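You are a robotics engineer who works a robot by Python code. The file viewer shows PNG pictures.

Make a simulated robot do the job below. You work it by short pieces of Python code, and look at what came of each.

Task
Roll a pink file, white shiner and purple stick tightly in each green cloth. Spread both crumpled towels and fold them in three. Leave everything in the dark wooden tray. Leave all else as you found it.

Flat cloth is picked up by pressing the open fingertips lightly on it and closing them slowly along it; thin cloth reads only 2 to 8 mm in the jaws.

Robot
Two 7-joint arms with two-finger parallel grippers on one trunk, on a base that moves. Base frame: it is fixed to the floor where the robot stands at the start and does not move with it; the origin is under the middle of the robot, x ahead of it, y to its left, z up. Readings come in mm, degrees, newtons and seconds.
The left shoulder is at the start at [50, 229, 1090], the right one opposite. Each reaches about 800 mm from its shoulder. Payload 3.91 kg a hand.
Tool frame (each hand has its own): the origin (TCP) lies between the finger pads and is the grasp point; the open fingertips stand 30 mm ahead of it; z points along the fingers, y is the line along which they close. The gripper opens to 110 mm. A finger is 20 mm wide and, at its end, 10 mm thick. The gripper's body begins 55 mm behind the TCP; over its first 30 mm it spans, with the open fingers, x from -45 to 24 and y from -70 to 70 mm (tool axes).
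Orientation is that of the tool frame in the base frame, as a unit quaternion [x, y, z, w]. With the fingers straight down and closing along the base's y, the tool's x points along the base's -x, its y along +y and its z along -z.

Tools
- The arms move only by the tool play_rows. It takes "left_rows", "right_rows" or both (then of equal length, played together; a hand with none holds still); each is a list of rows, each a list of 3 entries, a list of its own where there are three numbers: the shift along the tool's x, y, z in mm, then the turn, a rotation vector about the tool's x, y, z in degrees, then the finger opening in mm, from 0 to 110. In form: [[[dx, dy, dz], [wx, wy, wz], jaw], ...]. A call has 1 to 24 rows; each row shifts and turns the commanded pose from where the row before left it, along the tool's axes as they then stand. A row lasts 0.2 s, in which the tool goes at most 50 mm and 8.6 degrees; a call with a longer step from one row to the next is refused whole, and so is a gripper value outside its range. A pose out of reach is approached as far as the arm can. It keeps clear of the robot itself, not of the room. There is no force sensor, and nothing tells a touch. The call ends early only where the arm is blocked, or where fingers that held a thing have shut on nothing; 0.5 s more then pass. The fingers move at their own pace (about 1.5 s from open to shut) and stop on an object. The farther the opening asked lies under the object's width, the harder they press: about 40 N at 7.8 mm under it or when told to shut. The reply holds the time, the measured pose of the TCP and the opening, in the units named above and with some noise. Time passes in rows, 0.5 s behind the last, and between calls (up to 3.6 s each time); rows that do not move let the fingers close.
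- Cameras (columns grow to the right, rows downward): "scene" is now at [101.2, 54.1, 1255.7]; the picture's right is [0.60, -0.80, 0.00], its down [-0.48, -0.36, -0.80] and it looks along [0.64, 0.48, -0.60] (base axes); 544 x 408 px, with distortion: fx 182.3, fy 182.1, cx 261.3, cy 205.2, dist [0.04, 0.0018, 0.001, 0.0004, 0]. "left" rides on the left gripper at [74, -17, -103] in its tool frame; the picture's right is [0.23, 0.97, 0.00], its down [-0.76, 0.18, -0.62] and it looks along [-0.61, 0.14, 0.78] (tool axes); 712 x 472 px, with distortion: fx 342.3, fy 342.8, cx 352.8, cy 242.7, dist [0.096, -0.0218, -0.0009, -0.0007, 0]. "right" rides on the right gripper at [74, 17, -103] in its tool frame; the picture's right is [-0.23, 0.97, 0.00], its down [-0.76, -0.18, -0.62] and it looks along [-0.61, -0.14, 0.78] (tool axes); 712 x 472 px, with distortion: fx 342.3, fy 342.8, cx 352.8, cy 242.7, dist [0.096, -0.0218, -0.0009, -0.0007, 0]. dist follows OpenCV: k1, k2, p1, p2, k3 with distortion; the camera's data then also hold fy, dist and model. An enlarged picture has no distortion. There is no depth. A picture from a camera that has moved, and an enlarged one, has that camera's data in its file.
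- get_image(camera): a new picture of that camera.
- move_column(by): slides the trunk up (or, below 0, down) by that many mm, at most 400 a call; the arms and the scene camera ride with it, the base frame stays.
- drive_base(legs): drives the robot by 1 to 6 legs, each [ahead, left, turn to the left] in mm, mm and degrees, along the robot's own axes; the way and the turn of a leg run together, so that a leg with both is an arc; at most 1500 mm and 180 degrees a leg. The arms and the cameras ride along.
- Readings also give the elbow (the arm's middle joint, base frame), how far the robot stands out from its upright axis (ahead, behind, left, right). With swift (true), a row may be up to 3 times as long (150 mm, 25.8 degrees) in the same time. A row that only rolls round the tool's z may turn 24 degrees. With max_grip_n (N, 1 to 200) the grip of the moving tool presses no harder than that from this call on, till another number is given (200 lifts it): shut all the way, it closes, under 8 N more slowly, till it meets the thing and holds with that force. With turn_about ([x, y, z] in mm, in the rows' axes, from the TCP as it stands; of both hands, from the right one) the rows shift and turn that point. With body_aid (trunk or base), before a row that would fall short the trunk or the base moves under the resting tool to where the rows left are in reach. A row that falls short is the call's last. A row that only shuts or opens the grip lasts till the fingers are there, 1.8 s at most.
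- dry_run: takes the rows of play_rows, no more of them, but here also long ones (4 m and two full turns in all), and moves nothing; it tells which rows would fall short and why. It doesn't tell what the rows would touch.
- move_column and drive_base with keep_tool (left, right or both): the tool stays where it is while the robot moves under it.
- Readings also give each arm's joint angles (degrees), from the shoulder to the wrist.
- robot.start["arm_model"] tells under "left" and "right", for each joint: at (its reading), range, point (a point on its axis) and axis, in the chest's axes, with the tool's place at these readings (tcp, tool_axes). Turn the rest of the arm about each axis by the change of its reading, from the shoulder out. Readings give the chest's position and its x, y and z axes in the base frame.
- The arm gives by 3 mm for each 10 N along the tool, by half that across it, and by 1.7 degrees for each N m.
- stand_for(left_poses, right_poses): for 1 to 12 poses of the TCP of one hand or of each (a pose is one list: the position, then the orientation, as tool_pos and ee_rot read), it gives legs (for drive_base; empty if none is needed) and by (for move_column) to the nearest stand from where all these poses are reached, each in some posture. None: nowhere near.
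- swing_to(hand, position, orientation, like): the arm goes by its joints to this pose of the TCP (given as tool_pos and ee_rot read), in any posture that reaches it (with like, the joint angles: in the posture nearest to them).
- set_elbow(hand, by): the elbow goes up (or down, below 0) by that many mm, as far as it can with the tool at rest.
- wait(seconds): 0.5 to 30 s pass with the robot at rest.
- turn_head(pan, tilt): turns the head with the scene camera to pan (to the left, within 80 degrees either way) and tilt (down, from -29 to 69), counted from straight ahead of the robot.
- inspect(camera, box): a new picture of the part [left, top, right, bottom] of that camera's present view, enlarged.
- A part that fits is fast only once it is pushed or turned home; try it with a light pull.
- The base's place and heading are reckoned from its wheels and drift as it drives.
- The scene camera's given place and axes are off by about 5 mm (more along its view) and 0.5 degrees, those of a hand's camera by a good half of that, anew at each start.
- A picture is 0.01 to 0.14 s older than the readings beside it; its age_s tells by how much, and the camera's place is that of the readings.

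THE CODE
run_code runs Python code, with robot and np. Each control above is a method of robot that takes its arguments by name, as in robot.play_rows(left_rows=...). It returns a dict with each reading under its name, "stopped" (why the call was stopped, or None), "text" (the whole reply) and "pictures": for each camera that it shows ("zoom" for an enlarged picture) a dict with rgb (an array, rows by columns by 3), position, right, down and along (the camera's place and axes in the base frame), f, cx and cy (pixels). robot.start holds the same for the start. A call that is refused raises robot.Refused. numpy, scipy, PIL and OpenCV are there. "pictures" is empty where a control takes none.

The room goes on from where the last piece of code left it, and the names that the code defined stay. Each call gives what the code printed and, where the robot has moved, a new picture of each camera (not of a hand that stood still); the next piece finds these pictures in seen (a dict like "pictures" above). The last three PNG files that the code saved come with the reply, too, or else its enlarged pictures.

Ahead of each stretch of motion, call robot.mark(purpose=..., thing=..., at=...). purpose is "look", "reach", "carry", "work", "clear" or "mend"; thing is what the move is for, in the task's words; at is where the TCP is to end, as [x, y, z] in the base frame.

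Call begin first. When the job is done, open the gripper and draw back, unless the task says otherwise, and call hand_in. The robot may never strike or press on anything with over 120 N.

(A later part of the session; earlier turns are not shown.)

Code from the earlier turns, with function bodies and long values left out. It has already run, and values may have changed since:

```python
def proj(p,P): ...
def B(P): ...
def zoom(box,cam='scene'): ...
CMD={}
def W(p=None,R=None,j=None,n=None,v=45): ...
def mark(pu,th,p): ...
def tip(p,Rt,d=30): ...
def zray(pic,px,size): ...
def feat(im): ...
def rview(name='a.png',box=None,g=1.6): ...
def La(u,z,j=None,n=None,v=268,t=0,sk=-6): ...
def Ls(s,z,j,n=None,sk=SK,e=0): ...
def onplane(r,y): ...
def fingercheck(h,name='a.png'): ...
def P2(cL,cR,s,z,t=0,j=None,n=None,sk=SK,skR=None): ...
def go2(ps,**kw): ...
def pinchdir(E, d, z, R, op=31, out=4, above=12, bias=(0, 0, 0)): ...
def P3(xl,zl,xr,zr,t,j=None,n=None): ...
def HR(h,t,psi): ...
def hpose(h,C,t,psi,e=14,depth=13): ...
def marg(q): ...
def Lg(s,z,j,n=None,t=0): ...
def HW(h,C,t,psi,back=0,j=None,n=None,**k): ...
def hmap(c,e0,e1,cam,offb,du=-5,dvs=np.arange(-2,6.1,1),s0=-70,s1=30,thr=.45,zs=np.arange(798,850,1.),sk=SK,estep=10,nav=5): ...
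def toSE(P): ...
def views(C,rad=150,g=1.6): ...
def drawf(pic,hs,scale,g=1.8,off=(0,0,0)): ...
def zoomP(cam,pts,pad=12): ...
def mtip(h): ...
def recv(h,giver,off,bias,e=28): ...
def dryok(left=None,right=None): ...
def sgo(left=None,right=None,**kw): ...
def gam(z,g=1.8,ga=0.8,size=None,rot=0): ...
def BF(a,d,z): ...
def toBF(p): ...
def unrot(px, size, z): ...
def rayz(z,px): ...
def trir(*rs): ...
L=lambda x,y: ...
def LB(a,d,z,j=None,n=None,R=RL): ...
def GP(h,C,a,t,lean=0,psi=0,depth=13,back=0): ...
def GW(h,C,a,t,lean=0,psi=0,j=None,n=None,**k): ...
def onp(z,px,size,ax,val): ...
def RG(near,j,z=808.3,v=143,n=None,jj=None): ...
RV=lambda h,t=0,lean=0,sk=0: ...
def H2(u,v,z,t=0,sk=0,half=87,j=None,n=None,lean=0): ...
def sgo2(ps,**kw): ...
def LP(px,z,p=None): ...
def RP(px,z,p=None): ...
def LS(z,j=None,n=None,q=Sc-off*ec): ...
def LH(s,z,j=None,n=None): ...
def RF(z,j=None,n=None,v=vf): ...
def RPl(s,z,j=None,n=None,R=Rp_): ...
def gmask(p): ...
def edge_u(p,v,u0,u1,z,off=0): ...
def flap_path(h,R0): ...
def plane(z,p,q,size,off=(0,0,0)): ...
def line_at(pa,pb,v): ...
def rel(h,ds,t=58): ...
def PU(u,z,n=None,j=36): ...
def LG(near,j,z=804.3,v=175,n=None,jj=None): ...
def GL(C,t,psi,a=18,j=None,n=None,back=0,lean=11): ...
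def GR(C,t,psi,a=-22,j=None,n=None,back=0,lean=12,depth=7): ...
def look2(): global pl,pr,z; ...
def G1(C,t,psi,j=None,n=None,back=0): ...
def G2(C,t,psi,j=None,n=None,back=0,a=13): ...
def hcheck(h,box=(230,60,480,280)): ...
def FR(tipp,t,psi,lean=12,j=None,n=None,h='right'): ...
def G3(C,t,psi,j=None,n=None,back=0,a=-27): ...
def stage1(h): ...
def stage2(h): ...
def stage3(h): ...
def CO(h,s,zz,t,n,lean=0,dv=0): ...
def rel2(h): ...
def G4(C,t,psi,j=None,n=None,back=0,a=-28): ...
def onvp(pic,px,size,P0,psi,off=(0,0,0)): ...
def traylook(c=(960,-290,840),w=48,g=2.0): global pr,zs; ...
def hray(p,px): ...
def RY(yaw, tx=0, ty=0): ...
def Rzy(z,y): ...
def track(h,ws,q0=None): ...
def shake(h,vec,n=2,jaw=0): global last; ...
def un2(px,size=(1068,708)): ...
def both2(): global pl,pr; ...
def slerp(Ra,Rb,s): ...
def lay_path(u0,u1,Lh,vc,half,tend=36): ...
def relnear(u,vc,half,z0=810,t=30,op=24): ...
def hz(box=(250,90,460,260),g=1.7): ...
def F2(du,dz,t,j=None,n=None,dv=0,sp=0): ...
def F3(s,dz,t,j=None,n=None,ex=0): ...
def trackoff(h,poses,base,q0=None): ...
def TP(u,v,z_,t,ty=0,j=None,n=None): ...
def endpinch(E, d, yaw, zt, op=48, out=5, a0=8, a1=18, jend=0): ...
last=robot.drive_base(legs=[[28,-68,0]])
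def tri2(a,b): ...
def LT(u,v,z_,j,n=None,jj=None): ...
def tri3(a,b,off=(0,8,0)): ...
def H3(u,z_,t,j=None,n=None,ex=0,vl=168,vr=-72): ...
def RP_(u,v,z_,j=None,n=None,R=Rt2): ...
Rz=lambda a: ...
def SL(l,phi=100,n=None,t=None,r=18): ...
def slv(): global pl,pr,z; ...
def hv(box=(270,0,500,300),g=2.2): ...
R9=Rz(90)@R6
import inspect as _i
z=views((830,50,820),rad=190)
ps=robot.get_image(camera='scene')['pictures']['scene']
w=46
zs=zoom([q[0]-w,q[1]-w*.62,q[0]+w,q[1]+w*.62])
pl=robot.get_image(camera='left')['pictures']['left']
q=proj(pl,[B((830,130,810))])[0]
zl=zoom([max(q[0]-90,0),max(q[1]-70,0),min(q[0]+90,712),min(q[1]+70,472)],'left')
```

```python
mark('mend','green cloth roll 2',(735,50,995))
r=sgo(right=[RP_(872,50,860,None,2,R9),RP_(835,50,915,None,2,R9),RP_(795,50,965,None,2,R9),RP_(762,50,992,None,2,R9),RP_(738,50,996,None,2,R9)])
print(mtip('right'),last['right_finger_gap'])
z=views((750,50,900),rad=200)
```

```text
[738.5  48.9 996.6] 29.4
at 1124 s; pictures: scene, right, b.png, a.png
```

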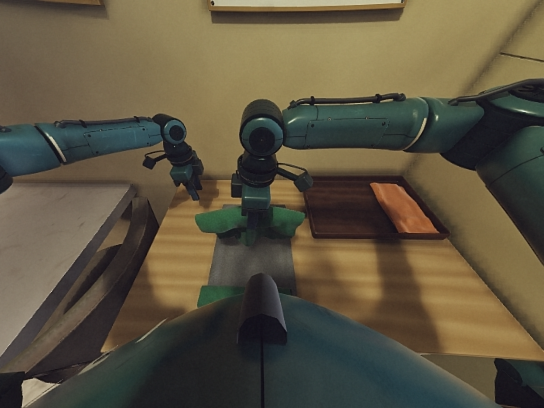

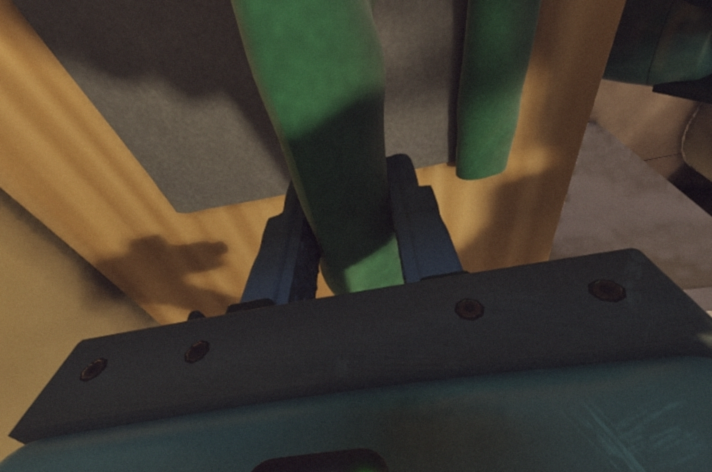

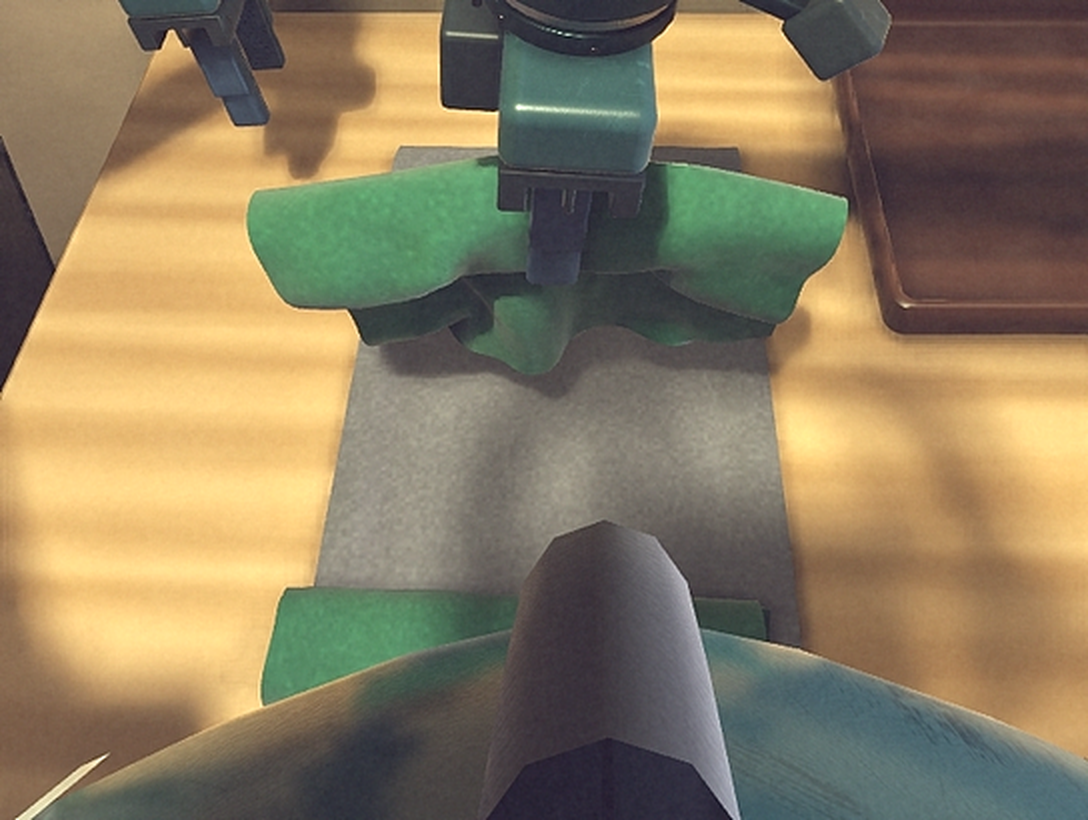

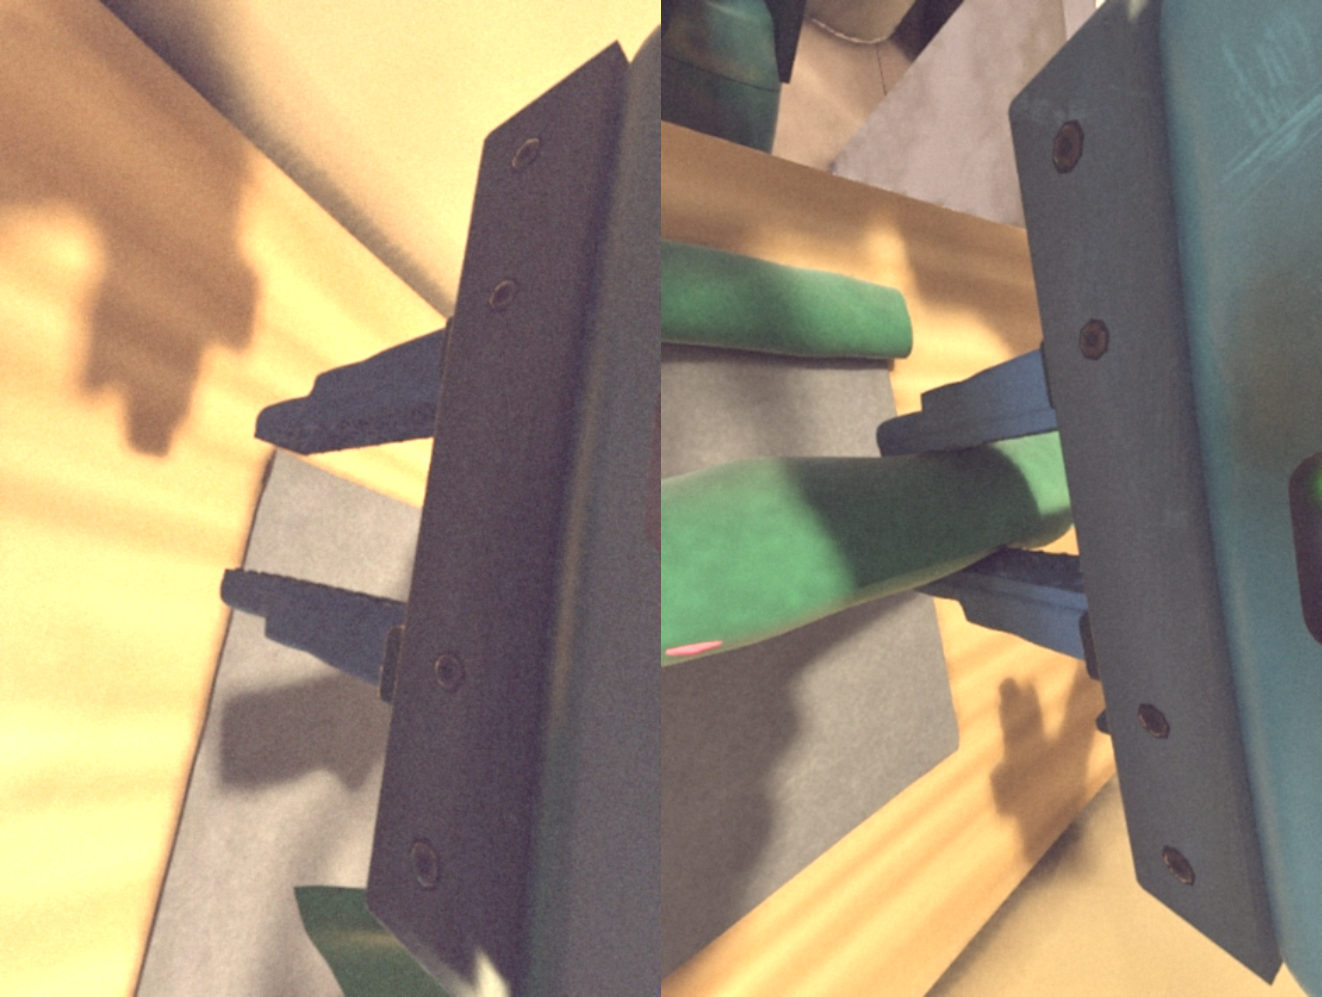

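```python
pl=robot.get_image(camera='left')['pictures']['left']
ps=robot.get_image(camera='scene')['pictures']['scene']
q=proj(ps,[B((750,50,920))])[0];w=62
zs=zoom([q[0]-w,q[1]-w*.5,q[0]+w,q[1]+w*.5]);gam(zs,2.0,0.75,size=(1400,700)).save('b.png')
gam(pl,2.0,0.8,size=(1068,708)).save('a.png')
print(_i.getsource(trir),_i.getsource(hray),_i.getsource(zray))
```

```text
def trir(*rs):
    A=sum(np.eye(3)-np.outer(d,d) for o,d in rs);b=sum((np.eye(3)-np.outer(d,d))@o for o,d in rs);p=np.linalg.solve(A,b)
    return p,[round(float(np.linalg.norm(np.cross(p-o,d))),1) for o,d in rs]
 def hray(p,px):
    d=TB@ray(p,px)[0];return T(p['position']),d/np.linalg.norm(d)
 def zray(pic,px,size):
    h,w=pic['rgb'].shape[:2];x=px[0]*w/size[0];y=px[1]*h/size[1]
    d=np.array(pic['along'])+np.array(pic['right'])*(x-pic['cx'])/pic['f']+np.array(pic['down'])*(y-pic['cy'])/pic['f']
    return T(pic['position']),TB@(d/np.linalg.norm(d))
at 1128 s; pictures: b.png, a.png
```

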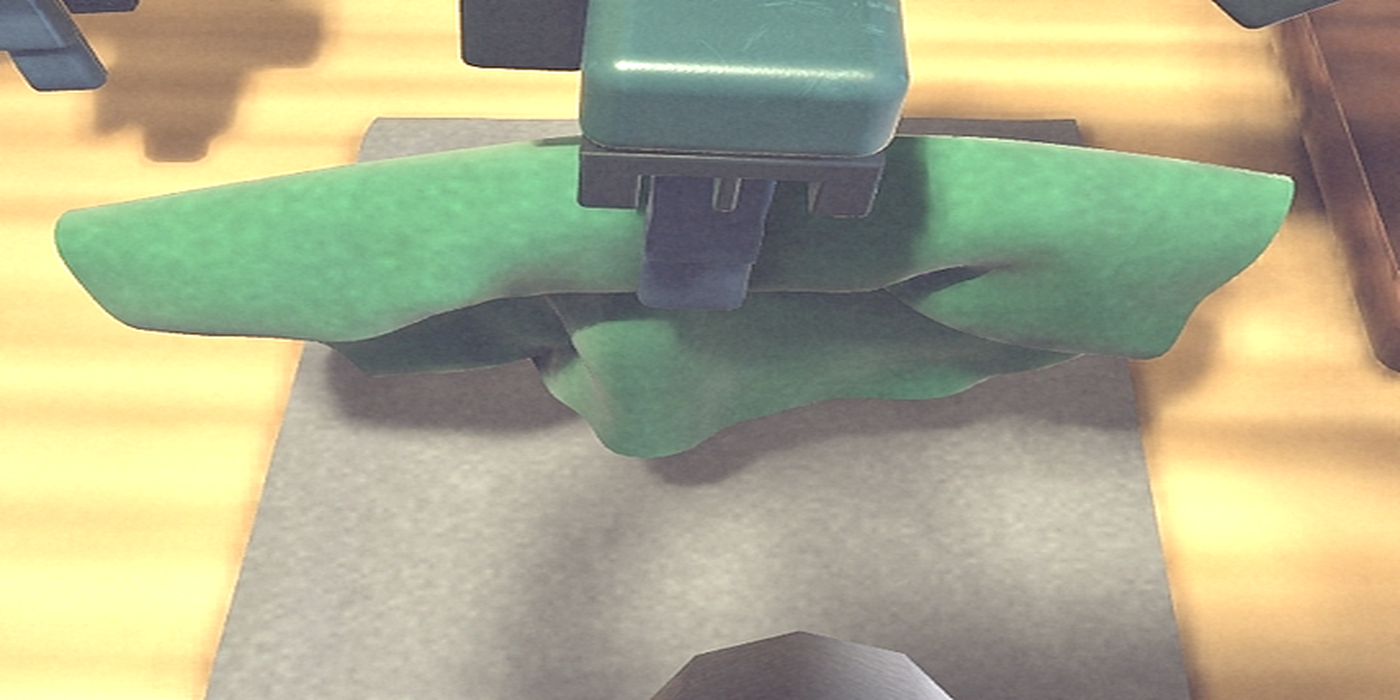

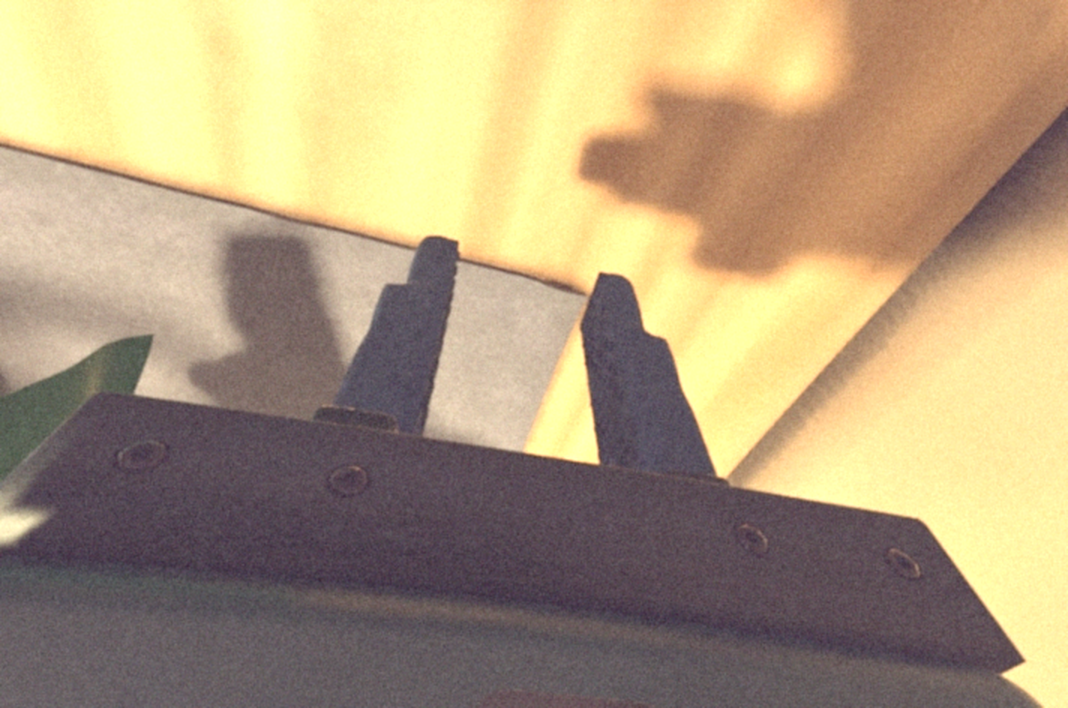

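```python
print(trir(hray(pl,(101.3,224)),zray(zs,(365,375),(1400,700))))
for px in[(640,457),(940,398),(540,360)]:
    for u in(720,755): print(px,onp(zs,px,(1400,700),0,u))
```

```text
(array([785.2, 144.3, 855.4]), [3.0, 3.0])
(640, 457) [720.   66.5 899.8]
(640, 457) [755.   71.6 835.5]
(940, 398) [720.   -2.6 938.1]
(940, 398) [755.   -7.6 879.4]
(540, 360) [720.   84.1 963.9]
(540, 360) [755.   91.7 908.9]
at 1128 s; pictures: none, as the robot has not moved
```

```python
mark('carry','green cloth roll 2',(892,50,817))
r=sgo(right=[RP_(722,50,975,None,2,R9),RP_(722,50,952,None,2,R9),RP_(745,50,930,None,1,R9),RP_(775,50,905,None,1,R9),RP_(805,50,878,None,1,R9),RP_(835,50,850,None,1,R9),RP_(862,50,830,None,1,R9),RP_(882,50,821,None,1,R9),RP_(893,50,818,None,1,R9)])
print(mtip('right'),last['right_finger_gap'])
z=views((830,50,820),rad=190)
```

```text
[892.6  49.3 817.9] 29.6
at 1131 s; pictures: scene, right, b.png, a.png
```

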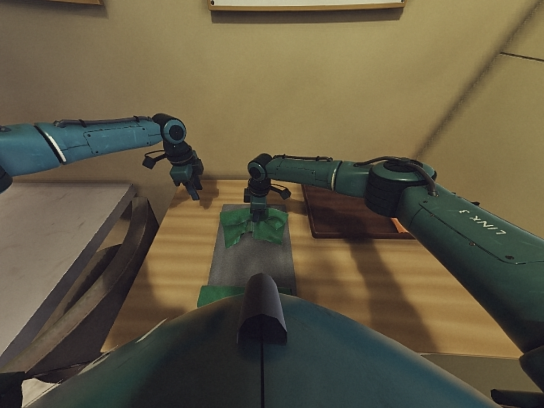

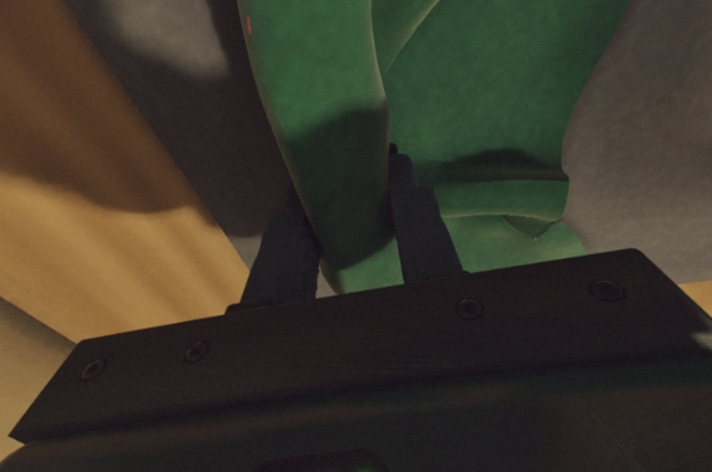

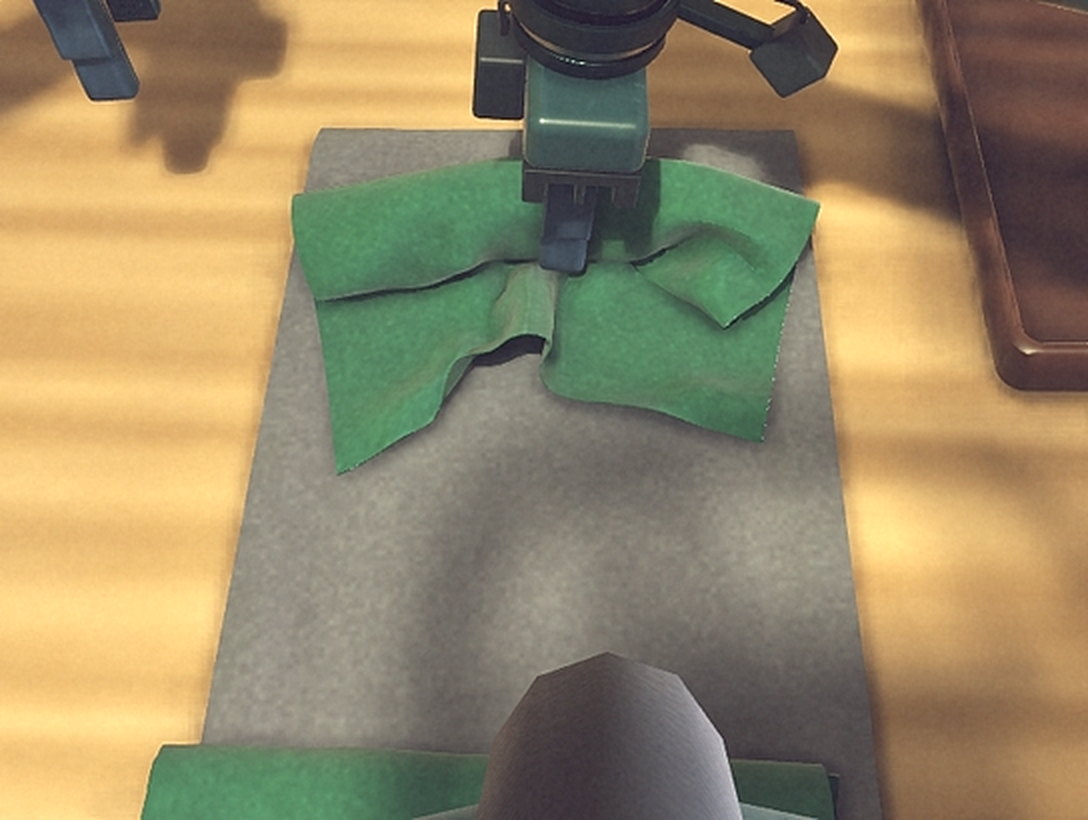

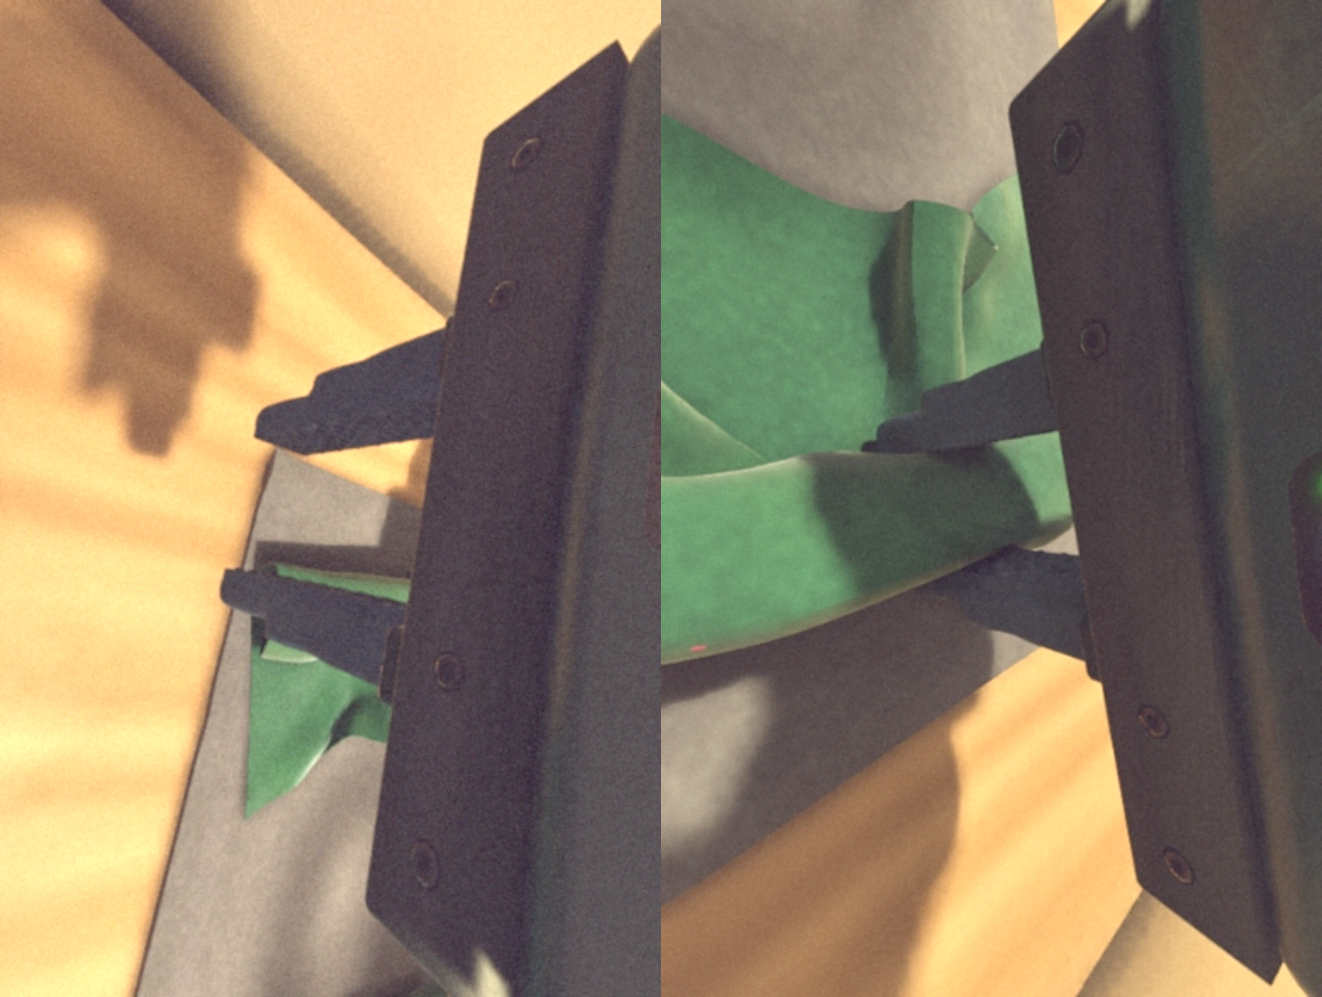

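```python
ps=robot.get_image(camera='scene')['pictures']['scene']
q=proj(ps,[B((840,50,810))])[0];w=46
zs=zoom([q[0]-w,q[1]-w*.62,q[0]+w,q[1]+w*.62]);gam(zs,1.6,0.85,size=(1400,868)).save('b.png')
pr=robot.get_image(camera='right')['pictures']['right'];gam(pr,2.4,0.75,size=(1068,708)).save('a.png')
```

```text
at 1136 s; pictures: b.png, a.png
```

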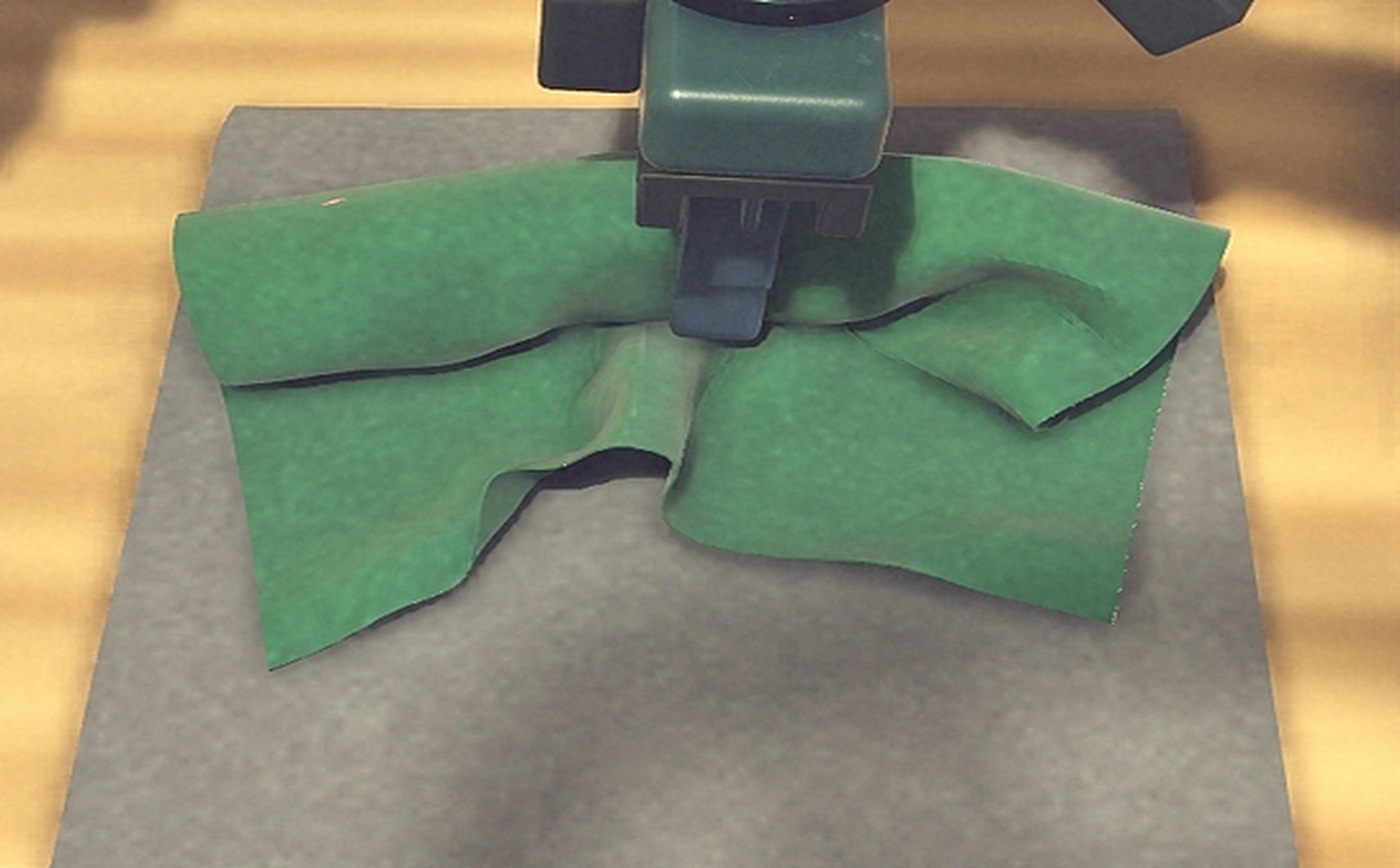

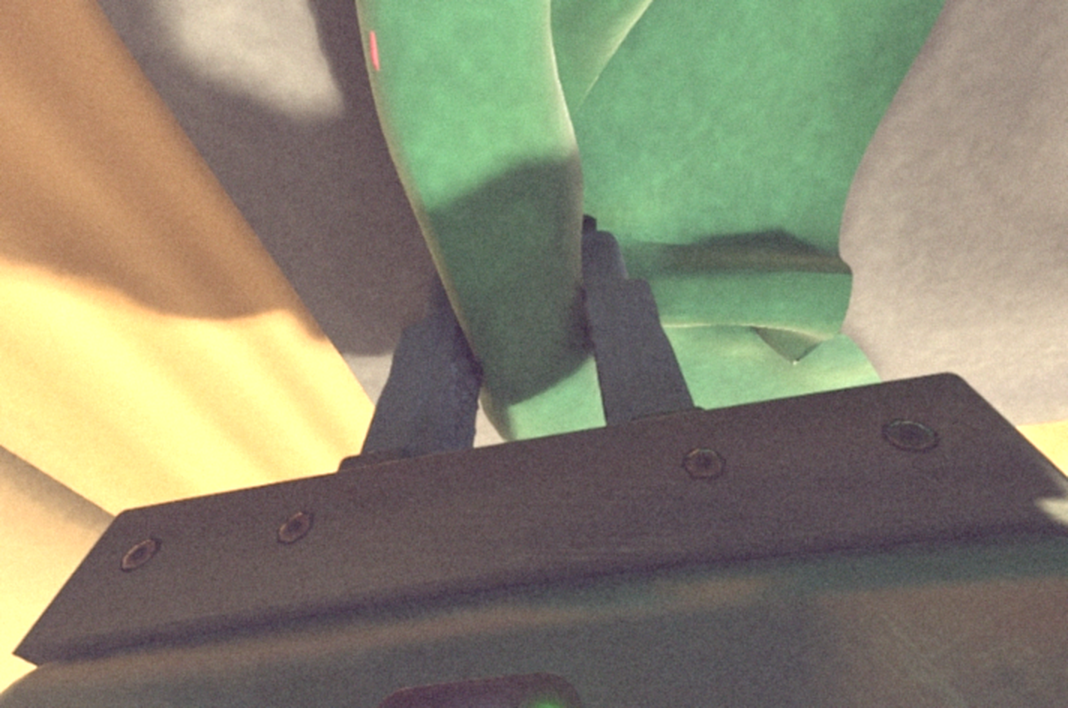

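```python
mark('clear','green cloth roll 2',(850,10,890))
r=sgo(right=[RP_(893,50,816,None,1,R9),RP_(890,50,817,36,2,R9),RP_(886,50,819,44,2,R9),RP_(882,50,823,53,2,R9),RP_(881,50,835,60,2,R9),RP_(881,50,872,60,2,R9),RP_(850,10,890,45,2,RV('right',0,4))])
print(mtip('right'),last['right_finger_gap'])
ps=robot.get_image(camera='scene')['pictures']['scene']
q=proj(ps,[B((840,50,810))])[0];w=46
zs=zoom([q[0]-w,q[1]-w*.62,q[0]+w,q[1]+w*.62]);gam(zs,1.6,0.85,size=(1400,868)).save('b.png')
pr=robot.get_image(camera='right')['pictures']['right'];gam(pr,2.4,0.75,size=(1068,708)).save('a.png')
```

```text
[849.7   9.3 891.2] 47.6
at 1139 s; pictures: scene, right, b.png, a.png
```

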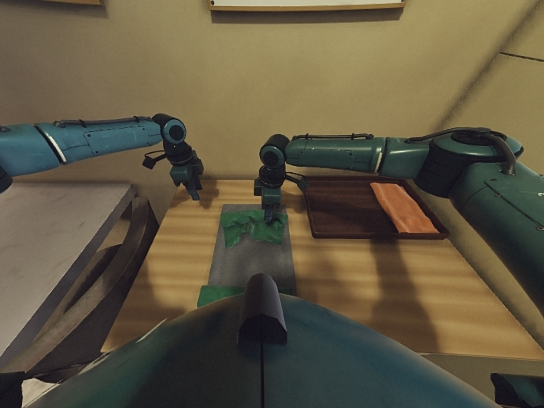

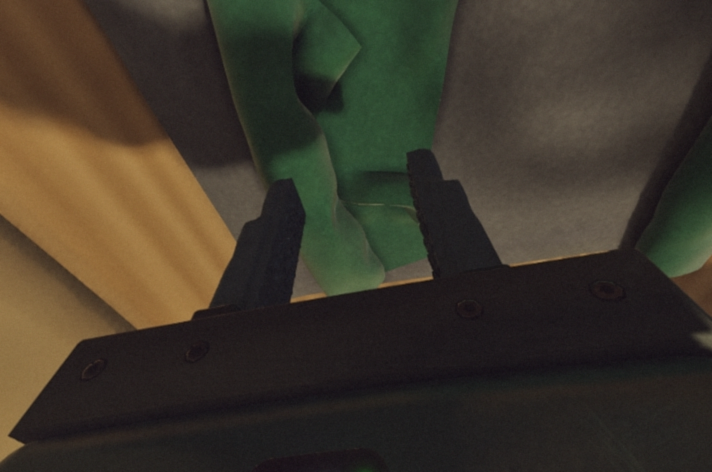

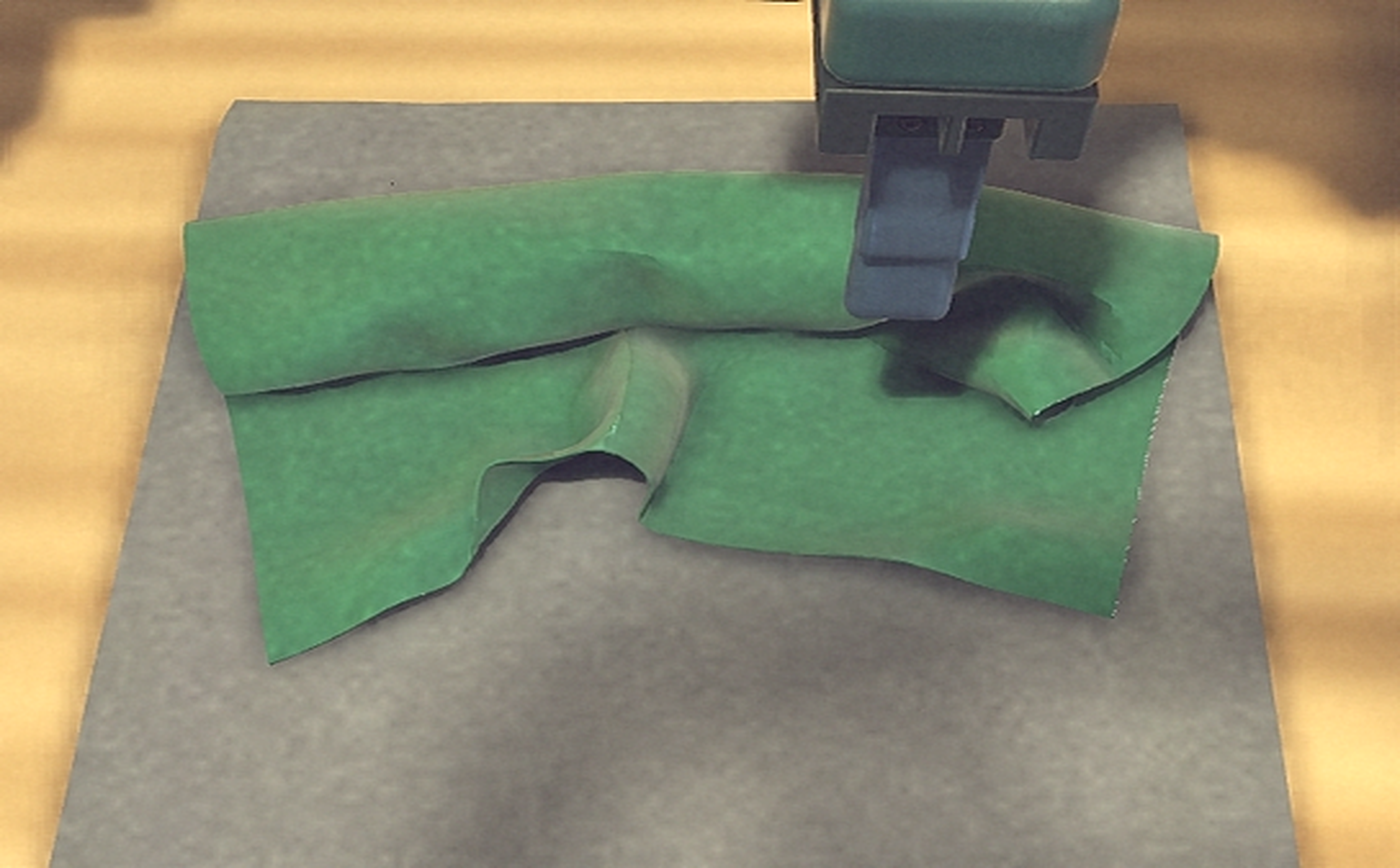

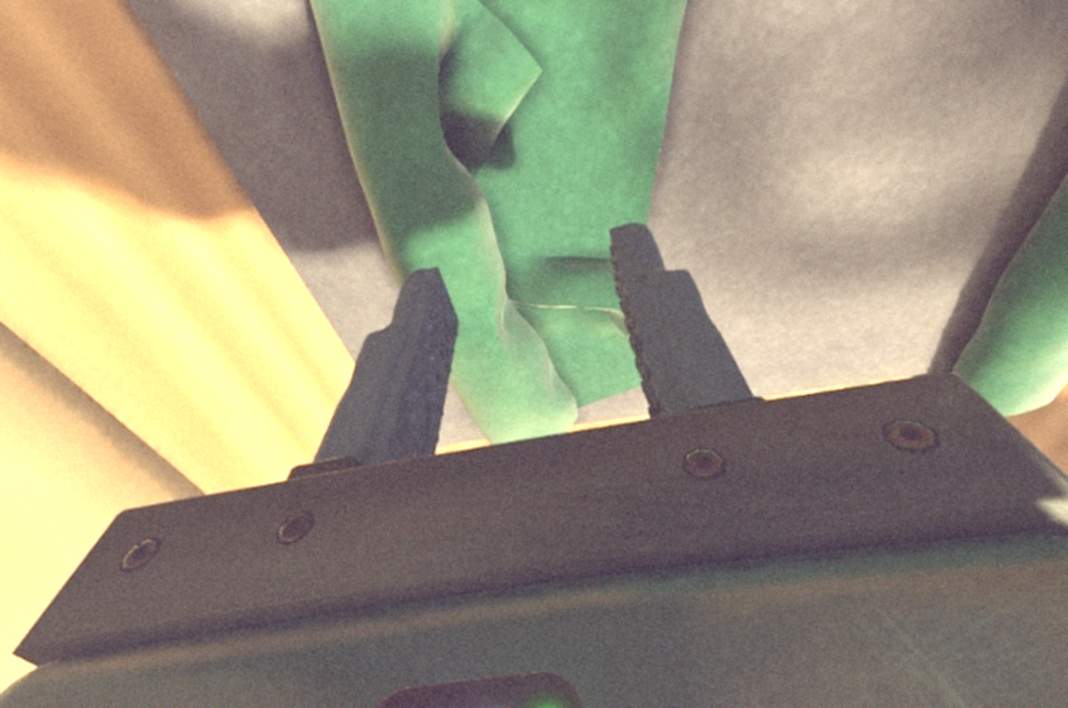

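```python
for px,zz in[((272,662),808),((1115,617),808),((228,395),810),((1172,345),808),((640,520),808),((465,580),808),((600,452),825),((1035,418),812),((186,225),830),((1218,237),830),((700,172),835),((700,330),812),((234,101),805),((1178,104),805),((150,400),805),((1232,400),805)]:
    print(px,onp(zs,px,(1400,868),2,zz))
```

```text
(272, 662) [772.8 141.4 808. ]
(1115, 617) [782.9 -38.8 808. ]
(228, 395) [855.4 160.6 810. ]
(1172, 345) [870.7 -60.2 808. ]
(640, 520) [814.2  64.3 808. ]
(465, 580) [796.3 102.  808. ]
(600, 452) [824.9  72.6 825. ]
(1035, 418) [843.2 -25.5 812. ]
(186, 225) [901.1 173.1 830. ]
(1218, 237) [892.6 -71.2 830. ]
(700, 172) [915.   51.2 835. ]
(700, 330) [874.9  51.5 812. ]
(234, 101) [972.5 174.3 805. ]
(1178, 104) [967.1 -72.1 805. ]
(150, 400) [857.6 179.8 805. ]
(1232, 400) [853.4 -72.7 805. ]
at 1139 s; pictures: none, as the robot has not moved
```

```python
mark('reach','green cloth 2 tail',(803,-24,815))
RL=RV('left',0,5);RRr=RV('right',0,5)
print(RL[:,2],RRr[:,2])
def P2(a,b,j=None,n=None): return W(tip(np.array(a,float),RL),RL,j,n=n),W(tip(np.array(b,float),RRr),RRr,j,n=n)
r=sgo2([P2((850,175,885),(822,-14,872),22,3),P2((803,132,845),(803,-24,846),12,2),P2((799,128,816),(803,-24,820),12,2)])
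print(mtip('left'),mtip('right'))
slv();hv()
```

```text
[ 0.  -0.1 -1. ] [ 0.   0.1 -1. ]
[798.3 129.2 815.7] [802.8 -24.6 820.3]
at 1141 s; pictures: scene, right, left, b.png, a.png
```

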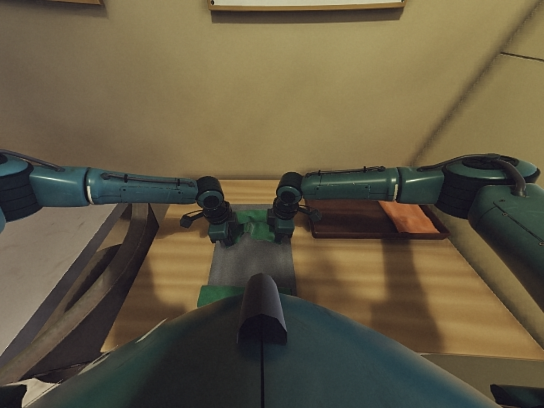

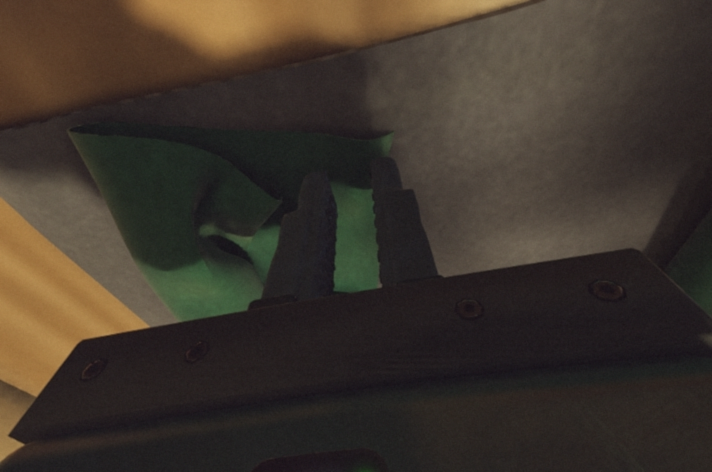

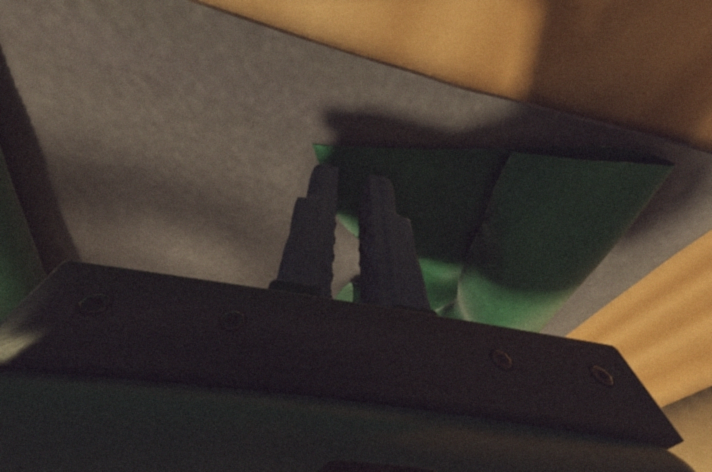

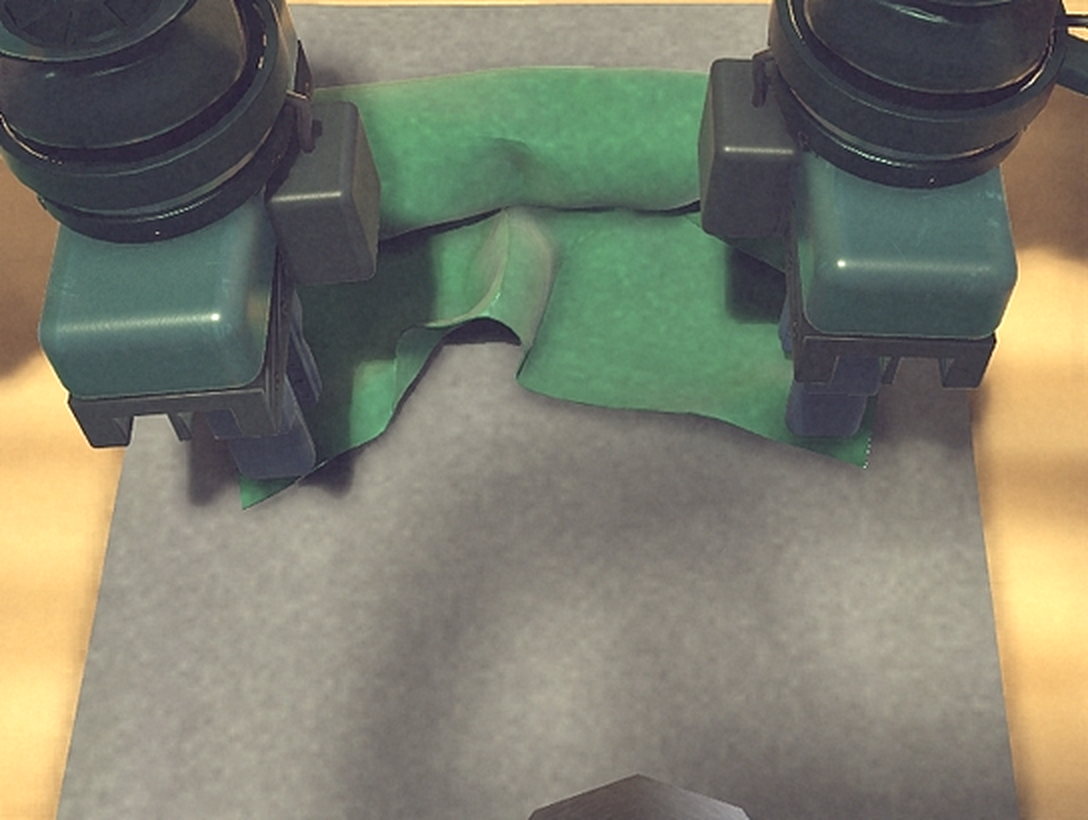

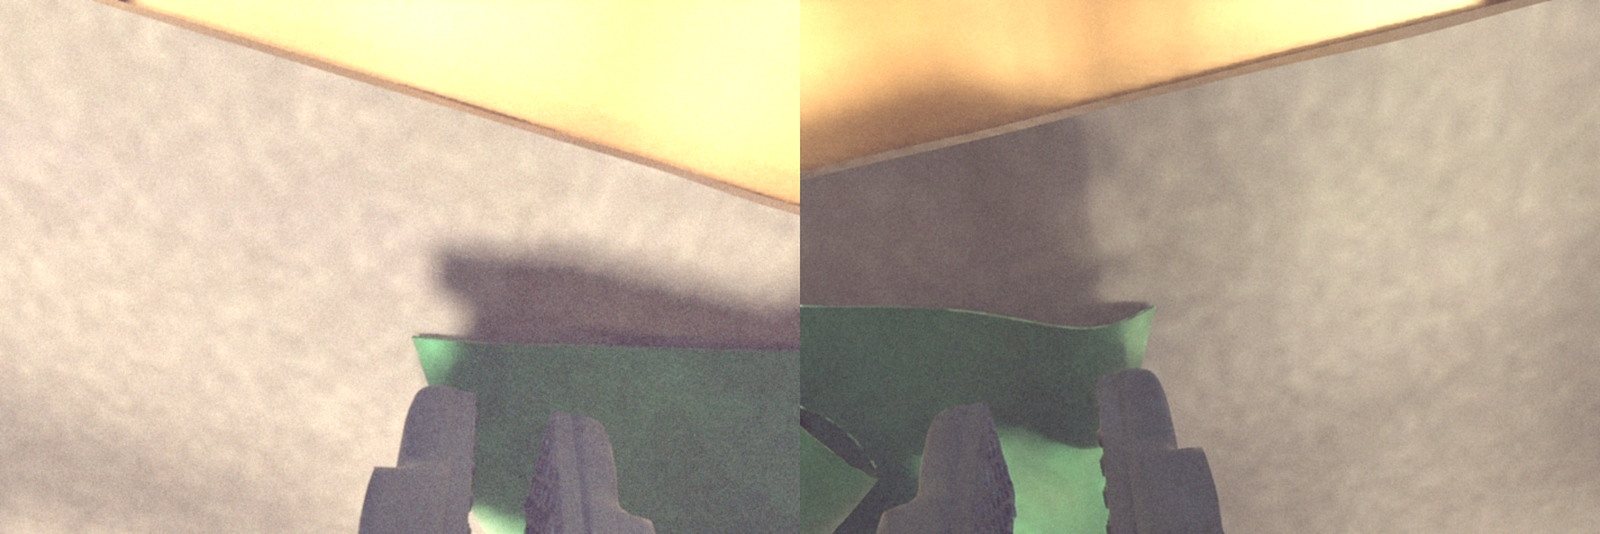

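```python
print(last['left_finger_gap'],last['right_finger_gap'])
mark('work','green cloth 2 tail',(814,-42,807))
r=sgo2([P2((811,128,809),(810,-24,813),12,2),P2((811,128,803.3),(810,-24,807.2),12,2),P2((812,136,803.3),(811,-32,807.2),12,2),P2((815,146,803.3),(813,-42,807.2),12,2)])
print(mtip('left'),mtip('right'),last['left_finger_gap'],last['right_finger_gap'])
slv();hv()
```

```text
11.7 17.2
[813.6 145.6 803.5] [813.3 -42.2 808.1] 11.7 11.4
at 1143 s; pictures: scene, right, left, b.png, a.png
```

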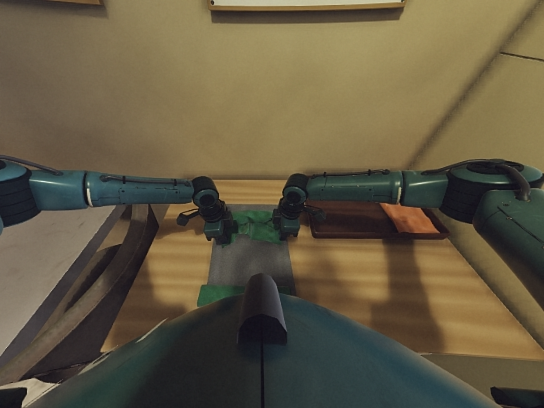

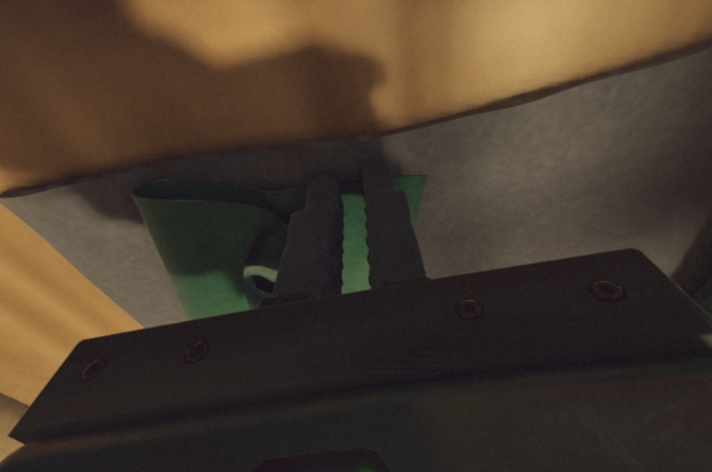

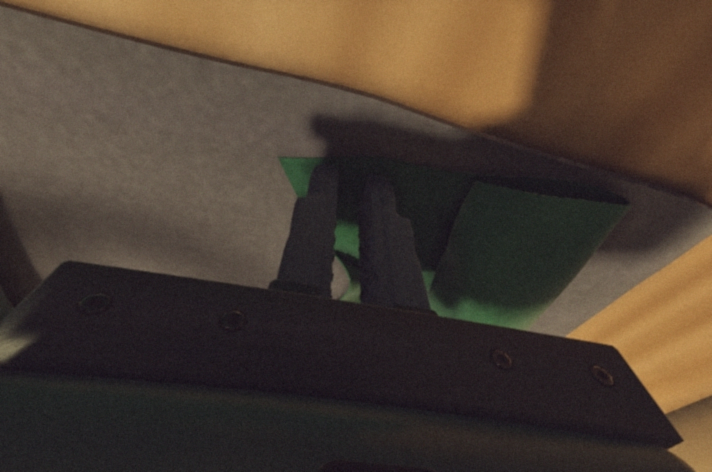

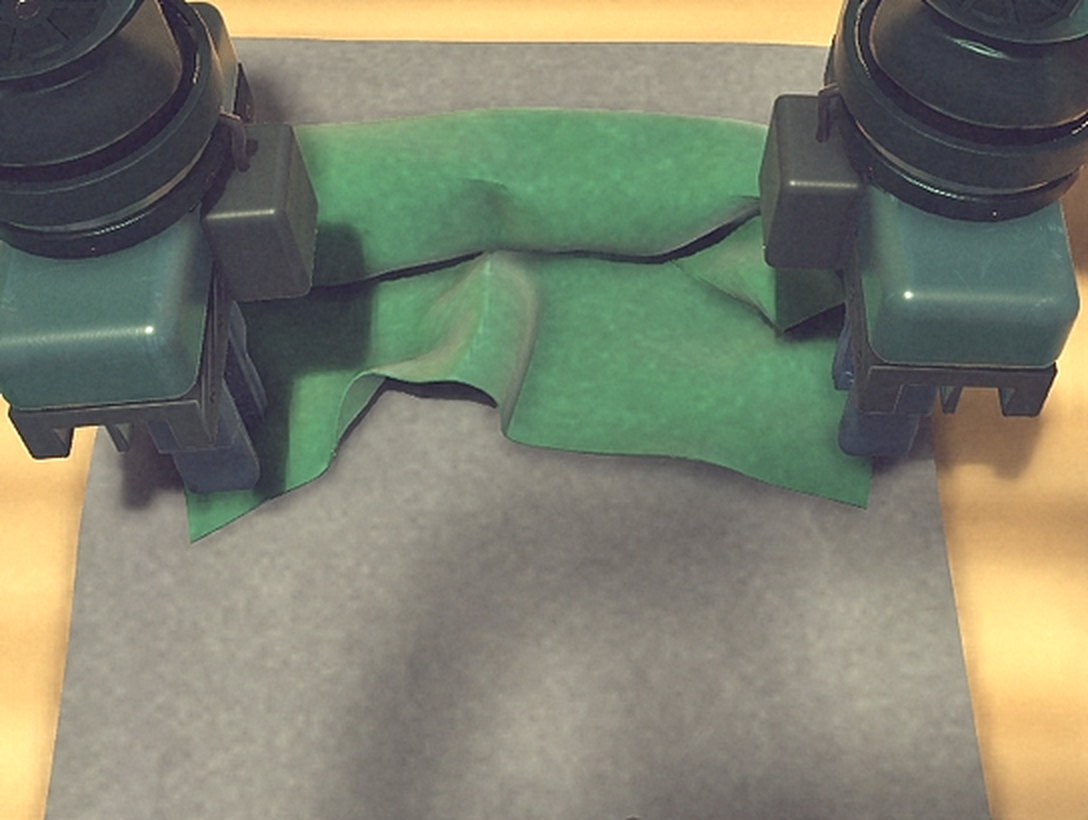

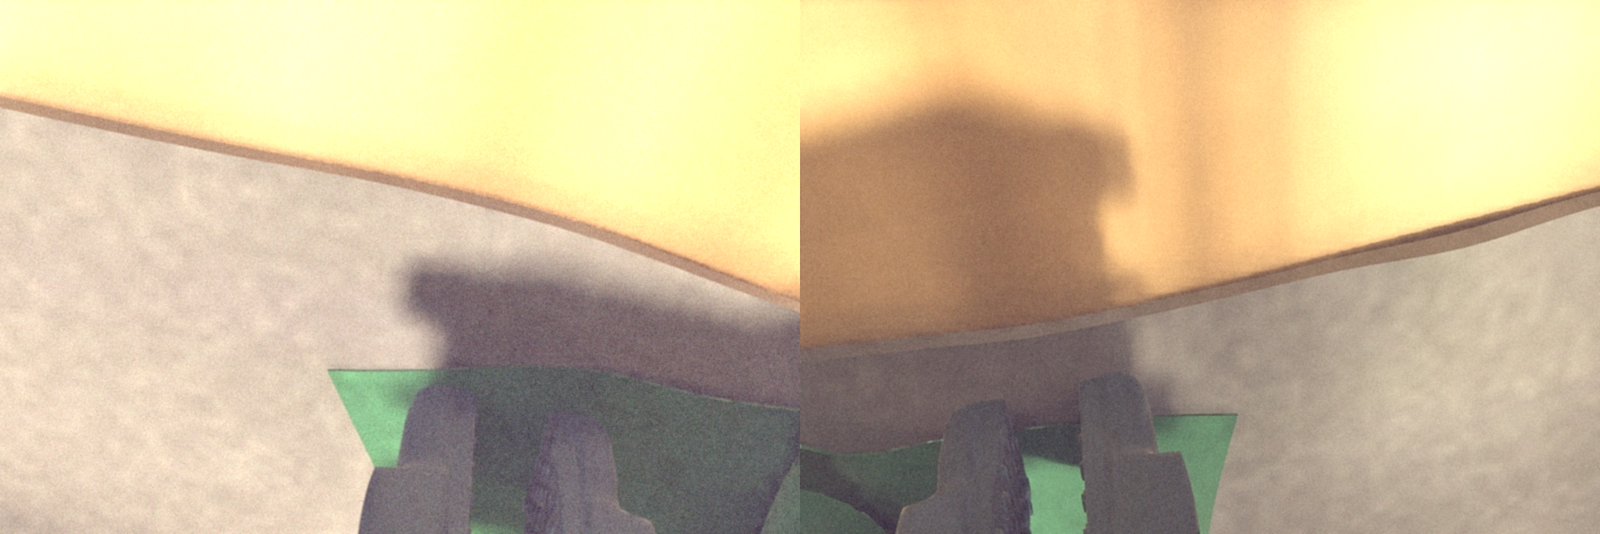

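```python
mark('work','green cloth 2 tail',(815,-50,805))
L_=(815,146,803.3)
r=sgo2([P2(L_,(813,-41,815),12,1),P2(L_,(811,-18,814),12,2),P2(L_,(811,-18,805.3),12,2),P2(L_,(812,-28,805.3),12,2),P2(L_,(814,-40,805.3),12,2),P2((816,148,803.3),(816,-48,805.3),12,2)])
print(mtip('left'),mtip('right'),last['left_finger_gap'],last['right_finger_gap'])
slv();hv()
```

```text
[814.9 148.2 803.8] [815.8 -49.4 806.6] 11.7 11.4
at 1145 s; pictures: scene, right, b.png, a.png
```

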